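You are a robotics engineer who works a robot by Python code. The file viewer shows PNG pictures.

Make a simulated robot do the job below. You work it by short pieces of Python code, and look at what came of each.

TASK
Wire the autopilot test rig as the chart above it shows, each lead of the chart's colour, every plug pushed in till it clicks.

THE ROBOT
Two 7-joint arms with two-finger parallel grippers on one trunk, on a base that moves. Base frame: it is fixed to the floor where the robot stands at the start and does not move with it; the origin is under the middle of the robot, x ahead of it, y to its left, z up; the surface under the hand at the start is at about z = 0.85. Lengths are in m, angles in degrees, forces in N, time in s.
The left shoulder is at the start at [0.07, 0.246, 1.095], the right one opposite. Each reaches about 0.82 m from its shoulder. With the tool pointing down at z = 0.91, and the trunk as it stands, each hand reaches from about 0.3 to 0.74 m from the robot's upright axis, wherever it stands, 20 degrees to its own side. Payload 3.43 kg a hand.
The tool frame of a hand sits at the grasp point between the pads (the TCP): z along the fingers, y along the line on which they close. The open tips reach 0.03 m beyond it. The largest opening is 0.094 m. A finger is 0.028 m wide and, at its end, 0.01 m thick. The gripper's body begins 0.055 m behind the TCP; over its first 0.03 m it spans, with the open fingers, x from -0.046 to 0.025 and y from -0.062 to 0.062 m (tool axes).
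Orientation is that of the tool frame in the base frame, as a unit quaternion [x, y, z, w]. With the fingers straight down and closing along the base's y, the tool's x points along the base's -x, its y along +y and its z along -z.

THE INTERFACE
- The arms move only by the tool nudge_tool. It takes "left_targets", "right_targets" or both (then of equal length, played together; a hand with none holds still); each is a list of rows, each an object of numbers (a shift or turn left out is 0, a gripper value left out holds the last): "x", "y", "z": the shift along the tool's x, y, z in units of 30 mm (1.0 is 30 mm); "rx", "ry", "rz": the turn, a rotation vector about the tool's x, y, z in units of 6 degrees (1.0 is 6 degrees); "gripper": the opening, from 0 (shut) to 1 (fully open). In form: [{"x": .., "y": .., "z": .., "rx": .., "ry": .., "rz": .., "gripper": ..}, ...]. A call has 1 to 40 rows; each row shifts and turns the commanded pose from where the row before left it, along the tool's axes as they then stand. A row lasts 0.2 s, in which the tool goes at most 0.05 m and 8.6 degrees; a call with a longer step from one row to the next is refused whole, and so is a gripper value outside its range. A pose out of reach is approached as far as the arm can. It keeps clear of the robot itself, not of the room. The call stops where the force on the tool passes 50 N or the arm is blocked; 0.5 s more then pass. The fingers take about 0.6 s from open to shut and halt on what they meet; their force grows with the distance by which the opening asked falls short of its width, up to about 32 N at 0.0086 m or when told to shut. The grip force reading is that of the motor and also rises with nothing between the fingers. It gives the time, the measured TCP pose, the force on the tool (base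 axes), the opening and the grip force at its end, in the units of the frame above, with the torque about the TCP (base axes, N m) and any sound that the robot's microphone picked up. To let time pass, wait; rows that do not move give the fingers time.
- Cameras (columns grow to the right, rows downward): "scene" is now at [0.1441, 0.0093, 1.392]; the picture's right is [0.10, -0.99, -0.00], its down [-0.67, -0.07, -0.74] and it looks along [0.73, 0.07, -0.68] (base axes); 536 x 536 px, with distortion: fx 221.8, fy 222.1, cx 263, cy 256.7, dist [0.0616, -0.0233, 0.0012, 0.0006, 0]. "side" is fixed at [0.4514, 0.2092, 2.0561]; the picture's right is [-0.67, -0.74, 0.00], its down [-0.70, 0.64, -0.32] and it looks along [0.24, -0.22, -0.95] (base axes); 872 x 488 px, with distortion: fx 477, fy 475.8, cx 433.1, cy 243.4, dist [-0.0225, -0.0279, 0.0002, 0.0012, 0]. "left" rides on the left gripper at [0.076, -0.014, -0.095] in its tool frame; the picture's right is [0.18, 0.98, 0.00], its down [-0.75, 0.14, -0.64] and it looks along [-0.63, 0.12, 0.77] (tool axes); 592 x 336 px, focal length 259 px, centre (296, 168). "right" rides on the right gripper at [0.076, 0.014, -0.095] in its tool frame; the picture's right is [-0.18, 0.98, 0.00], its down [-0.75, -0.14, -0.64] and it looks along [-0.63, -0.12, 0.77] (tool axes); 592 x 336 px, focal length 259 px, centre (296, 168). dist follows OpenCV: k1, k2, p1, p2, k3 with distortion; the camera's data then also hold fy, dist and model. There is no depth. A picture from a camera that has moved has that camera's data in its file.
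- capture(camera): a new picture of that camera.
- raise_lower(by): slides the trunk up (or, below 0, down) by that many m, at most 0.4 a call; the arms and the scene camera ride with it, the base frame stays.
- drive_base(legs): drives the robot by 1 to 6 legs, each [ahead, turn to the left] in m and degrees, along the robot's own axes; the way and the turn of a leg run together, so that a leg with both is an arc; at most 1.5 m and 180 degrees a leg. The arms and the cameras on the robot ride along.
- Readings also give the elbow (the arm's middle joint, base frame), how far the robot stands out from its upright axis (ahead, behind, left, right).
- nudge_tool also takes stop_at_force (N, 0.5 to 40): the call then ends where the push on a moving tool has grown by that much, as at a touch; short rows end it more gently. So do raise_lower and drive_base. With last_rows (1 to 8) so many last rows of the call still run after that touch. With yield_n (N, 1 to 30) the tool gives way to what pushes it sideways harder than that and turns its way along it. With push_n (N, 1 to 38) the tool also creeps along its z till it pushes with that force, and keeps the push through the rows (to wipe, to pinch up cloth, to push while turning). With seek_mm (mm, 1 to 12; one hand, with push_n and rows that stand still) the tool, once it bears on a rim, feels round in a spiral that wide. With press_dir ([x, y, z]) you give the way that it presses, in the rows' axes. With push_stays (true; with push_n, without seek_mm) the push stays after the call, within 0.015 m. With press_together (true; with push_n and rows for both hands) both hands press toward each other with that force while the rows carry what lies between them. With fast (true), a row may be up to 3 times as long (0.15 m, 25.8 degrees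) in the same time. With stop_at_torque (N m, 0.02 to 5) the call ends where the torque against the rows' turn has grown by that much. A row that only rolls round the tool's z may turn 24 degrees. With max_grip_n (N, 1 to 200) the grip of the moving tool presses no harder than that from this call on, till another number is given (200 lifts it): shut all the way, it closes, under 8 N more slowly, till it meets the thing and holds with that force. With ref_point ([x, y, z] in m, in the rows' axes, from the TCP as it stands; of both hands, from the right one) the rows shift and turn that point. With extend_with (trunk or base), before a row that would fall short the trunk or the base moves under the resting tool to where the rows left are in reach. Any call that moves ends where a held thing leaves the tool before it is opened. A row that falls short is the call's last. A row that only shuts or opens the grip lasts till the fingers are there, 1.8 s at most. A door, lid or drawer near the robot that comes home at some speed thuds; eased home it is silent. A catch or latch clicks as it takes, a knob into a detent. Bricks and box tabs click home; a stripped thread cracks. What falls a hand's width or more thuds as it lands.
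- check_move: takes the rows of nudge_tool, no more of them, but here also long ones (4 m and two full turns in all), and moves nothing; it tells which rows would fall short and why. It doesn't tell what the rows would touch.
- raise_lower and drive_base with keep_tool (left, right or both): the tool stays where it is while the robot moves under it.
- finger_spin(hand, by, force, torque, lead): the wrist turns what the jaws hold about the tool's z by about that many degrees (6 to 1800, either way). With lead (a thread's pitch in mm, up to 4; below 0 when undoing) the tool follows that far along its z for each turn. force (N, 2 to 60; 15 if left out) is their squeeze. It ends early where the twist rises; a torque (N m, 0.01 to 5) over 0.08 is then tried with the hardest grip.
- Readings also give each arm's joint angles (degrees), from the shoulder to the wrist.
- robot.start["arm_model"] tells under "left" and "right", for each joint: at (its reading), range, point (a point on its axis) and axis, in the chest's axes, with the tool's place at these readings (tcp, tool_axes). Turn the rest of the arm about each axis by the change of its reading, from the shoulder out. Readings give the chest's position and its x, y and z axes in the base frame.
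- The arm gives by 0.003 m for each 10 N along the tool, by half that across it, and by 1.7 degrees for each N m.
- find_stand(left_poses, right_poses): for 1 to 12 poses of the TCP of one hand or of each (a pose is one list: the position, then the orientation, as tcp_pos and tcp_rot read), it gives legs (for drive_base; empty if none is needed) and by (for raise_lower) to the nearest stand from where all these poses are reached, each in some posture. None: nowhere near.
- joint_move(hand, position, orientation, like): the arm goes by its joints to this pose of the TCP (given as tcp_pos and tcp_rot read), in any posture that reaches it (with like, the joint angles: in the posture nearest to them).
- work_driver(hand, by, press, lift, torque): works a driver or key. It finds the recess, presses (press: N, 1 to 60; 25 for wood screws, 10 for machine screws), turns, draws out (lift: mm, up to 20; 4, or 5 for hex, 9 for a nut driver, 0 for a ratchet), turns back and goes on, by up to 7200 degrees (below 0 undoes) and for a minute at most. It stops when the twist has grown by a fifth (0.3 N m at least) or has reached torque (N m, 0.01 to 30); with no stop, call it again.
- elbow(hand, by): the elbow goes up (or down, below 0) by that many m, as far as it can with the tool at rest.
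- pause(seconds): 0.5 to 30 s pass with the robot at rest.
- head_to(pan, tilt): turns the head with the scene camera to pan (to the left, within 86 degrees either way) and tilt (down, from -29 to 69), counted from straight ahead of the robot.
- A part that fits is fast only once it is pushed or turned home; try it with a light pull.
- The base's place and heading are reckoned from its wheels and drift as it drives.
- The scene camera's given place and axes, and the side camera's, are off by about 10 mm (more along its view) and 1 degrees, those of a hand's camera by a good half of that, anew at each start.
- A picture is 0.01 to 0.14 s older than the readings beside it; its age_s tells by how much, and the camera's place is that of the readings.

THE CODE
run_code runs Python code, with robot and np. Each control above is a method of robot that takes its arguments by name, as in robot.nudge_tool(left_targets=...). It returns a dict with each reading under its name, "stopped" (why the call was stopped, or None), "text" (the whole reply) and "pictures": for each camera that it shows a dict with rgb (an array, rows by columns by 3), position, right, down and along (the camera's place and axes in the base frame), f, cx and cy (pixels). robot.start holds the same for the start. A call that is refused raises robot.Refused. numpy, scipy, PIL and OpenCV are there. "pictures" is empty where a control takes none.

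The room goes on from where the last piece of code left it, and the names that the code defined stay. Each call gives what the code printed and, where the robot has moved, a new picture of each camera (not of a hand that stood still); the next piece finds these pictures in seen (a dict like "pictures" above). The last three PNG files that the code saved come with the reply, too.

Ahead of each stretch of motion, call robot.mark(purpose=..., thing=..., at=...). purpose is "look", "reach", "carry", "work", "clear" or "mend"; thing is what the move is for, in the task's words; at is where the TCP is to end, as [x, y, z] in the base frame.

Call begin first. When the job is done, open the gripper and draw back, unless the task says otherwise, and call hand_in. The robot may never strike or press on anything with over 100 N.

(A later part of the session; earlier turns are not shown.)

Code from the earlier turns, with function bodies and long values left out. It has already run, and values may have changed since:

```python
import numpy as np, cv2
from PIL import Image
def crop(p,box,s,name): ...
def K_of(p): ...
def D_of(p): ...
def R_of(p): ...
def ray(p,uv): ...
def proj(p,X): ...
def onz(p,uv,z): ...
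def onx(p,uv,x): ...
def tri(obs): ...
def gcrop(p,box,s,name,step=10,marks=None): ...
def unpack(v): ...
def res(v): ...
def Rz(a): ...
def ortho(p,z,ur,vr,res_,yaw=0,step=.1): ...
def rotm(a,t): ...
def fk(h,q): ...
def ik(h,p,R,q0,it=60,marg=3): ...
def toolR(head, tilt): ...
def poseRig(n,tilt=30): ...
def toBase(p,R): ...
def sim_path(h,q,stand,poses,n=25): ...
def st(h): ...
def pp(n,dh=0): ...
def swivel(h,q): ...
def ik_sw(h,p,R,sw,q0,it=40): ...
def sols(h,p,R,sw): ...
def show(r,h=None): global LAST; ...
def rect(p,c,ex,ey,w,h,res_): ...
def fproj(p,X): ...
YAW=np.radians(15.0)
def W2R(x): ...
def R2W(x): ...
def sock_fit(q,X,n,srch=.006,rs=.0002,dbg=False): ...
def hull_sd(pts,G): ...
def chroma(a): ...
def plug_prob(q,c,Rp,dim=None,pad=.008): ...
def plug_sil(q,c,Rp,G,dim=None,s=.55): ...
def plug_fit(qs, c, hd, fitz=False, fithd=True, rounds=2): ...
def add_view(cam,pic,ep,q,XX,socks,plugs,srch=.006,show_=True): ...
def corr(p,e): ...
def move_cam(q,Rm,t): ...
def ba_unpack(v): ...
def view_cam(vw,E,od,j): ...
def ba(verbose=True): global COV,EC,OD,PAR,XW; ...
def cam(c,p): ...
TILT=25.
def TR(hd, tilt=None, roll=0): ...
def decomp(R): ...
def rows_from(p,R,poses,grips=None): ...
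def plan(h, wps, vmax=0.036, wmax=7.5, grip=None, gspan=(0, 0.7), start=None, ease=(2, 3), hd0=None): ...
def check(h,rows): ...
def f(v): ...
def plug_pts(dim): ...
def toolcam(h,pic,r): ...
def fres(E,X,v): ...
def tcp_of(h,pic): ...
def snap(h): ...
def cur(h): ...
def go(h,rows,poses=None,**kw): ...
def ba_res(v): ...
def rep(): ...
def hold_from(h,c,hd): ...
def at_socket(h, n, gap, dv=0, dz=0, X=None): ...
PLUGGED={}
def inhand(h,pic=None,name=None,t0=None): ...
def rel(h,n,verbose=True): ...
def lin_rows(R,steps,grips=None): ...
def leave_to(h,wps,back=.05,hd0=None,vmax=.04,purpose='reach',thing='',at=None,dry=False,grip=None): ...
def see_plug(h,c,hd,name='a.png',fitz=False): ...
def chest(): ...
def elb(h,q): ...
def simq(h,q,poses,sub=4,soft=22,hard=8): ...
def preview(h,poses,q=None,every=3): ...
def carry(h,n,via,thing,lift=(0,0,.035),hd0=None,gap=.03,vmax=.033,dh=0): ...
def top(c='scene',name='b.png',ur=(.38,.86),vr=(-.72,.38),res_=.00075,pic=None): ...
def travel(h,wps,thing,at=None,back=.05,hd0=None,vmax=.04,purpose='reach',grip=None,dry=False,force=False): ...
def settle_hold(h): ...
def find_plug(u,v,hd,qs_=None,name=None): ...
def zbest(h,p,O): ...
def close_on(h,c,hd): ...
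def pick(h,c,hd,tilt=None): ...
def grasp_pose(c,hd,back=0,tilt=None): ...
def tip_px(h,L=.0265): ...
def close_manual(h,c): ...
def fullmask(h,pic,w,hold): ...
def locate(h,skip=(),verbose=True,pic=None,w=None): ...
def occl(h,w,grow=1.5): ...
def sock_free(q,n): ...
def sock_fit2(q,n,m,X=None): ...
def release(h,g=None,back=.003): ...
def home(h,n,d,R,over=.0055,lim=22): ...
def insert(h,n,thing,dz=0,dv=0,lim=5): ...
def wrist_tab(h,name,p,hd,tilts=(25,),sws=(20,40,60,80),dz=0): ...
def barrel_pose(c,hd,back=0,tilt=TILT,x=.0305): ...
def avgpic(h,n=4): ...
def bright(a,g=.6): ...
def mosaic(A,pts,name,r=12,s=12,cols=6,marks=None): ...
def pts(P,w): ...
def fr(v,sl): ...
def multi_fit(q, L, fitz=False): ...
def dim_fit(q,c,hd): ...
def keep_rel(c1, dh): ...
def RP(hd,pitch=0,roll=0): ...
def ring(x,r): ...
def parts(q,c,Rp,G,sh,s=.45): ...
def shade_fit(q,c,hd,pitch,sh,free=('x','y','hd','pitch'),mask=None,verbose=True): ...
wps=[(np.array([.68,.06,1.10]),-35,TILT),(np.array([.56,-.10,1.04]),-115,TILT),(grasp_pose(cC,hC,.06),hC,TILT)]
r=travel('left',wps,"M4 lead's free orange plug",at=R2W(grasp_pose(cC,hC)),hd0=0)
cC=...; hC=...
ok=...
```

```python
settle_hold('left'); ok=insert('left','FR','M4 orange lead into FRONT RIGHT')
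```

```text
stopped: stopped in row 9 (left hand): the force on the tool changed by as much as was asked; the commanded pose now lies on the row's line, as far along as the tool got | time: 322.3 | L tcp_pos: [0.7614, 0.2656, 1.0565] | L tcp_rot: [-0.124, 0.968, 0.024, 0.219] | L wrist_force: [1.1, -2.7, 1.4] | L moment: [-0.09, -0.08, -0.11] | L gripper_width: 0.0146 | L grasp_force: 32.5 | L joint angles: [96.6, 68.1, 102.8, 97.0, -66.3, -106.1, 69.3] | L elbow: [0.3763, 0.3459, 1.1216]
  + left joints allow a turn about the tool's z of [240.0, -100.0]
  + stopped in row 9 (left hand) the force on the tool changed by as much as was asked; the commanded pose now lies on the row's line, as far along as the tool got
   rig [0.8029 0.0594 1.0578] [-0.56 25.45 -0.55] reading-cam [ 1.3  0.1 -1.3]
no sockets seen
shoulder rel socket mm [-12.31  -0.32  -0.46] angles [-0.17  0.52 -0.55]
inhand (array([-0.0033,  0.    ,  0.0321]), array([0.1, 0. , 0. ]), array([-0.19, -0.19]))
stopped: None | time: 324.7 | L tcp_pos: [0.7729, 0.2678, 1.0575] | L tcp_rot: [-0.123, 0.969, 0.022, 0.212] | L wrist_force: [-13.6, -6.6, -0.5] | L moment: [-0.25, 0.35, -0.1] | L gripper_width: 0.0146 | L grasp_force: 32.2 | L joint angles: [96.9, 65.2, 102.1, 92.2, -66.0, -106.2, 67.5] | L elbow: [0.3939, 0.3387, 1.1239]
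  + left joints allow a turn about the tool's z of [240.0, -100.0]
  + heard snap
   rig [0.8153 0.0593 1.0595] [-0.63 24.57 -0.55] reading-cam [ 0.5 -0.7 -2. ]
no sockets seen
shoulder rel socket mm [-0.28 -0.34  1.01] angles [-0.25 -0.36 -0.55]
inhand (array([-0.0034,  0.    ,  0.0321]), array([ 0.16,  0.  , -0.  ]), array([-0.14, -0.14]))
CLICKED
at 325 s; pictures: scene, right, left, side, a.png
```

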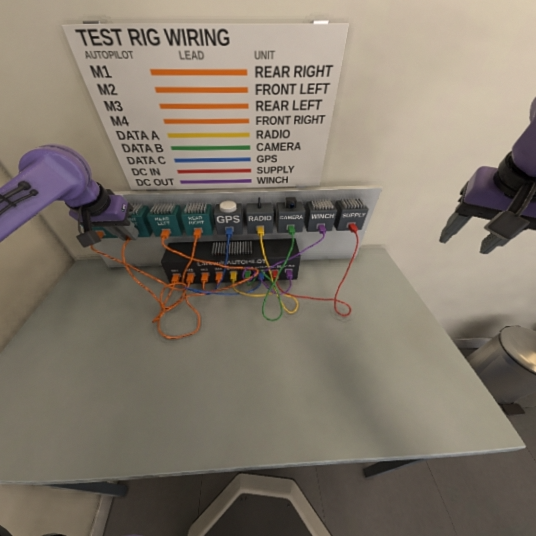

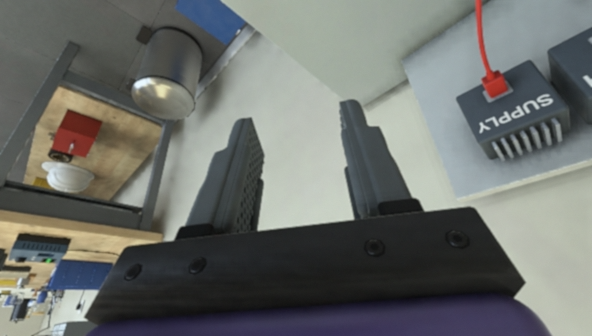

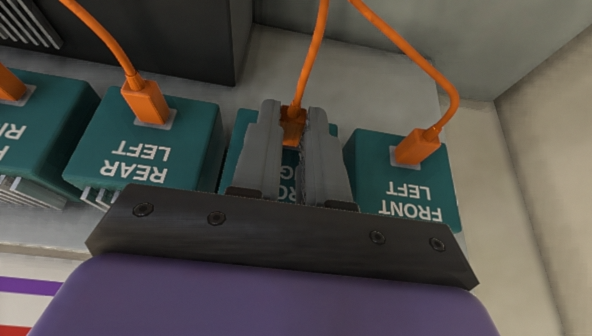

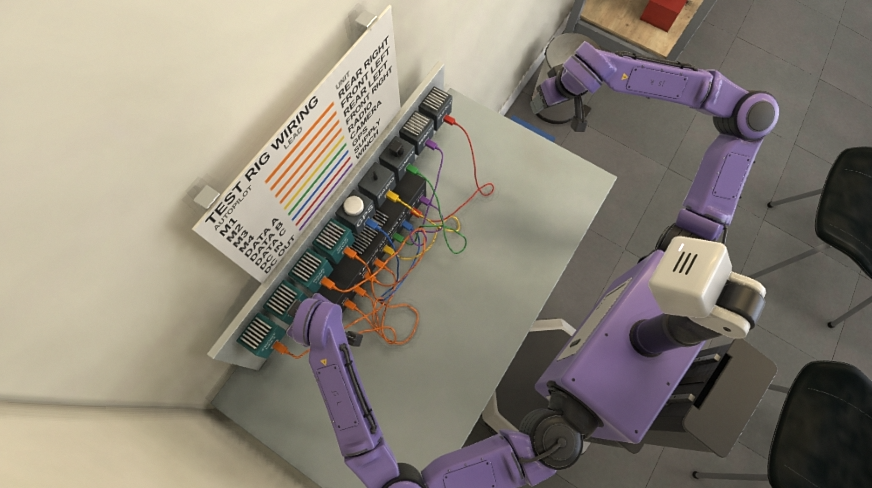

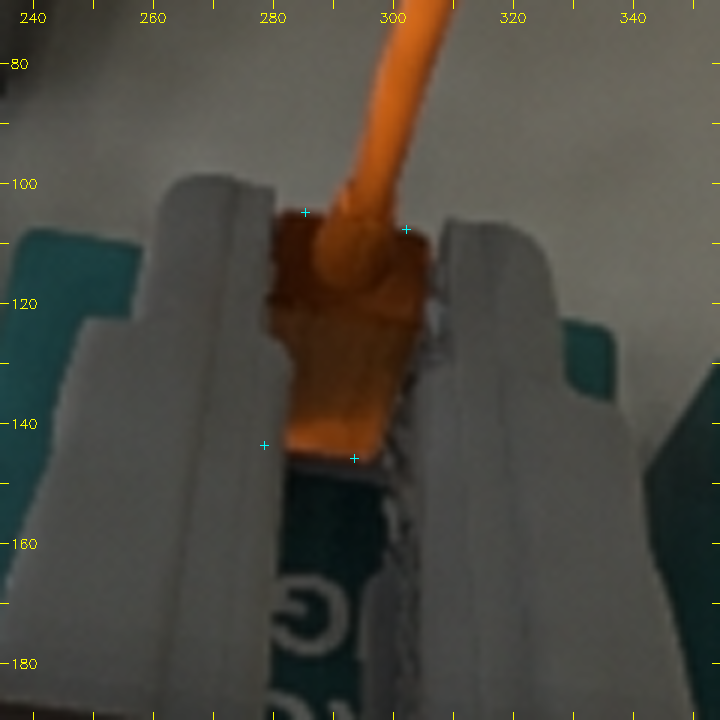

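```python
release('left',back=.005)
r=travel('left',[(np.array([.70,.075,1.12]),-10,22),(np.array([.60,.12,1.12]),-28,12)],'orange plug in FRONT RIGHT',purpose='clear',hd0=0,back=.05,grip=.6)
print(PLUGGED,len(PLUGGED))
def avgcam(c,n=6):
    ps=[robot.capture(camera=c)['pictures'][c] for _ in range(n)]; p=dict(ps[0]); p['rgb']=np.mean([x['rgb'].astype(float) for x in ps],0).astype(np.uint8); return p
PS,PD=avgcam('scene'),avgcam('side'); qs,qd=cam('scene',PS),cam('side',PD)
# top view of each row of sockets at its own height
a=ortho(qd,.894+.006,(.74,.85),(-.40,.02),.0003,YAW,step=0); b=ortho(qd,1.031+.006,(.78,.89),(-.58,.19),.00055,YAW,step=0)
W_=min(a.shape[1],b.shape[1]); Image.fromarray(np.vstack([b[:,:W_],a[:,:W_]])).save('a.png')
gcrop(PS,(70,185,385,350),5,'b.png',step=50); gcrop(avgpic('left').astype(np.uint8),(0,0,592,260),2.6,'c.png',step=50);
```

```text
stopped: None | time: 325.9 | L tcp_pos: [0.7724, 0.2709, 1.0577] | L tcp_rot: [-0.126, 0.968, 0.027, 0.216] | L wrist_force: [0.4, 0.0, 0.9] | L moment: [0.01, 0.02, 0.0] | L gripper_width: 0.0295 | L grasp_force: 0.1 | L joint angles: [97.2, 65.5, 101.8, 93.0, -66.8, -106.2, 68.2] | L elbow: [0.3922, 0.3413, 1.1208]
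  + left joints allow a turn about the tool's z of [240.0, -100.0]
9 every row is in reach
   0 [  99.   66.  102.   93.  -65. -109.   70.] [0.463 0.229 1.127] 100
   5 [ 109.   87.  106.  115.  -32. -131.   69.] [0.367 0.278 1.121] 106
   8 [ 111.   93.  108.  118.  -14. -147.   69.] [0.335 0.286 1.111] 110
stopped: None | time: 328.5 | L tcp_pos: [0.5487, 0.2733, 1.121] | L tcp_rot: [0.115, 0.988, -0.014, 0.106] | L wrist_force: [0.3, 0.0, -0.1] | L moment: [0.02, 0.0, 0.03] | L gripper_width: 0.057 | L grasp_force: 0.1 | L joint angles: [116.4, 93.4, 102.1, 117.5, -14.0, -146.9, 68.1] | L elbow: [0.2517, 0.3638, 1.1085]
  + left joints allow a turn about the tool's z of [240.0, -100.0]
   rig [0.6012 0.123  1.1218] [-28.25  12.27  -0.23] reading-cam [-0.5 -1.  -0.8]
   off aim mm [1.2 3.  1.8] [-0.25  0.27 -0.23]
{'DC': 'B2', 'DA': True, 'GPS': True, 'RAD': True, 'M1': True, 'M4': True, 'M3': True, 'RR': True, 'M2': True, 'RL': True, 'DI': True, 'DO': True, 'SUP': True, 'DB': True, 'WIN': True, 'CAM': True, 'FL': True, 'FR': True} 18
at 328 s; pictures: scene, left, side, a.png, b.png, c.png
```

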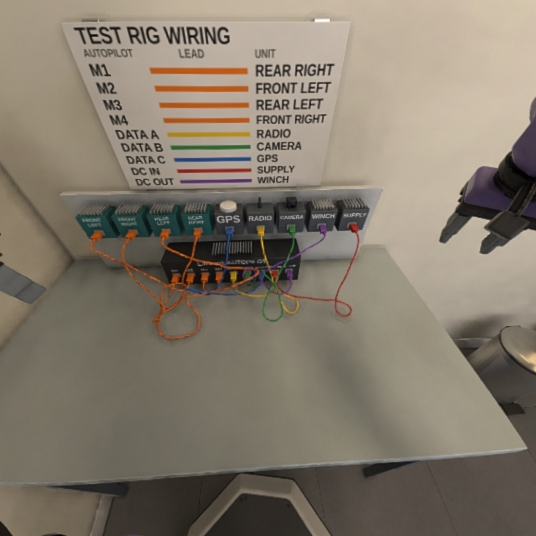

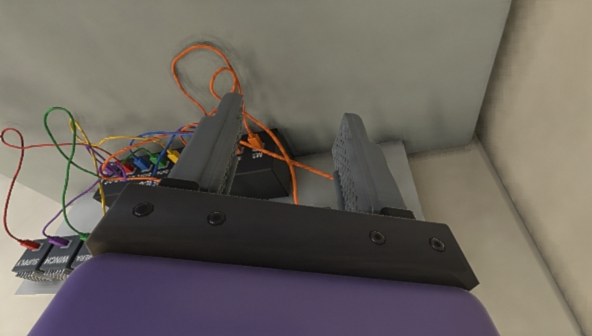

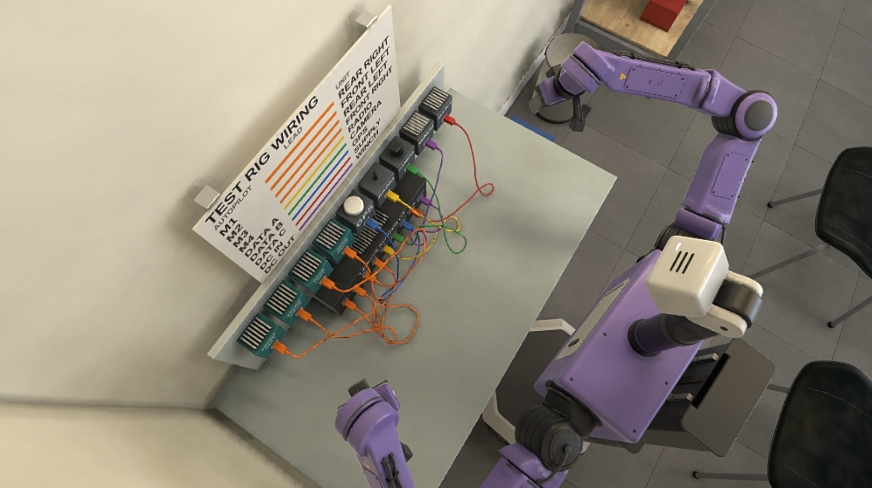

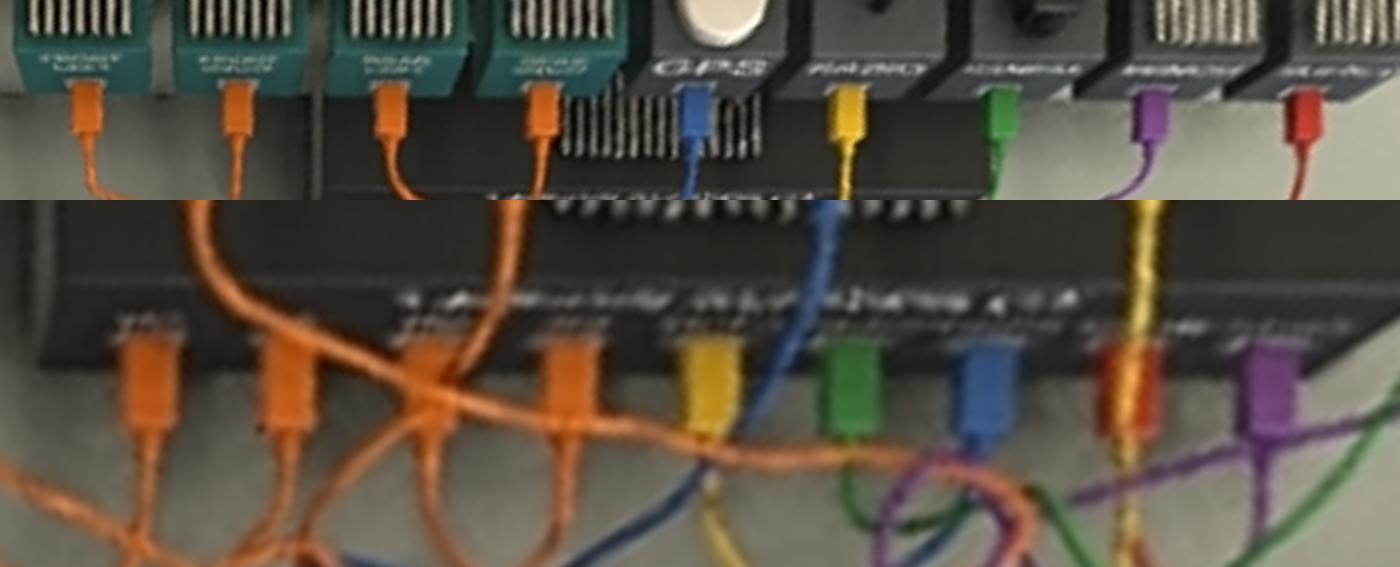

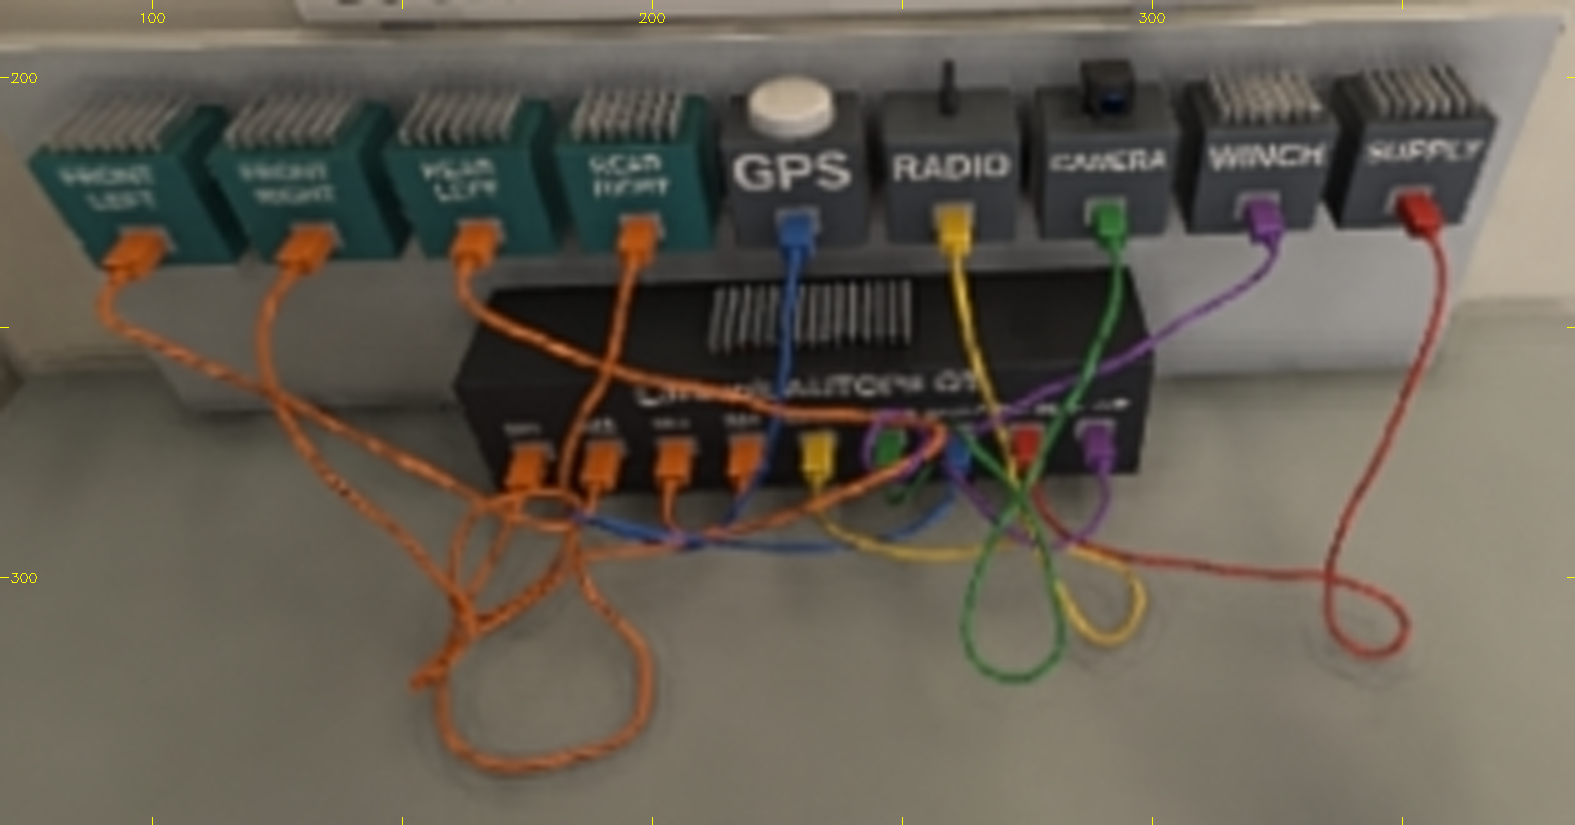

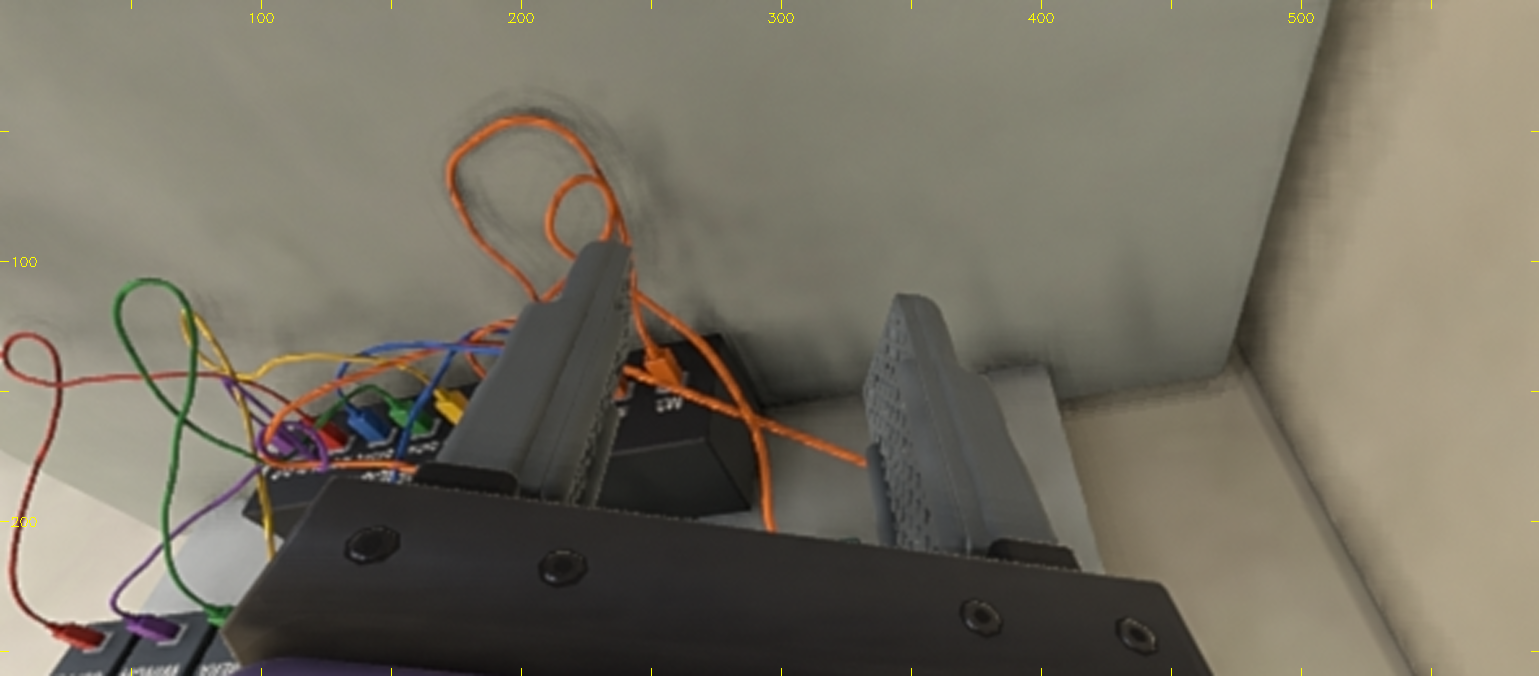

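Request:
hand_in()

```text
Handed in.
```

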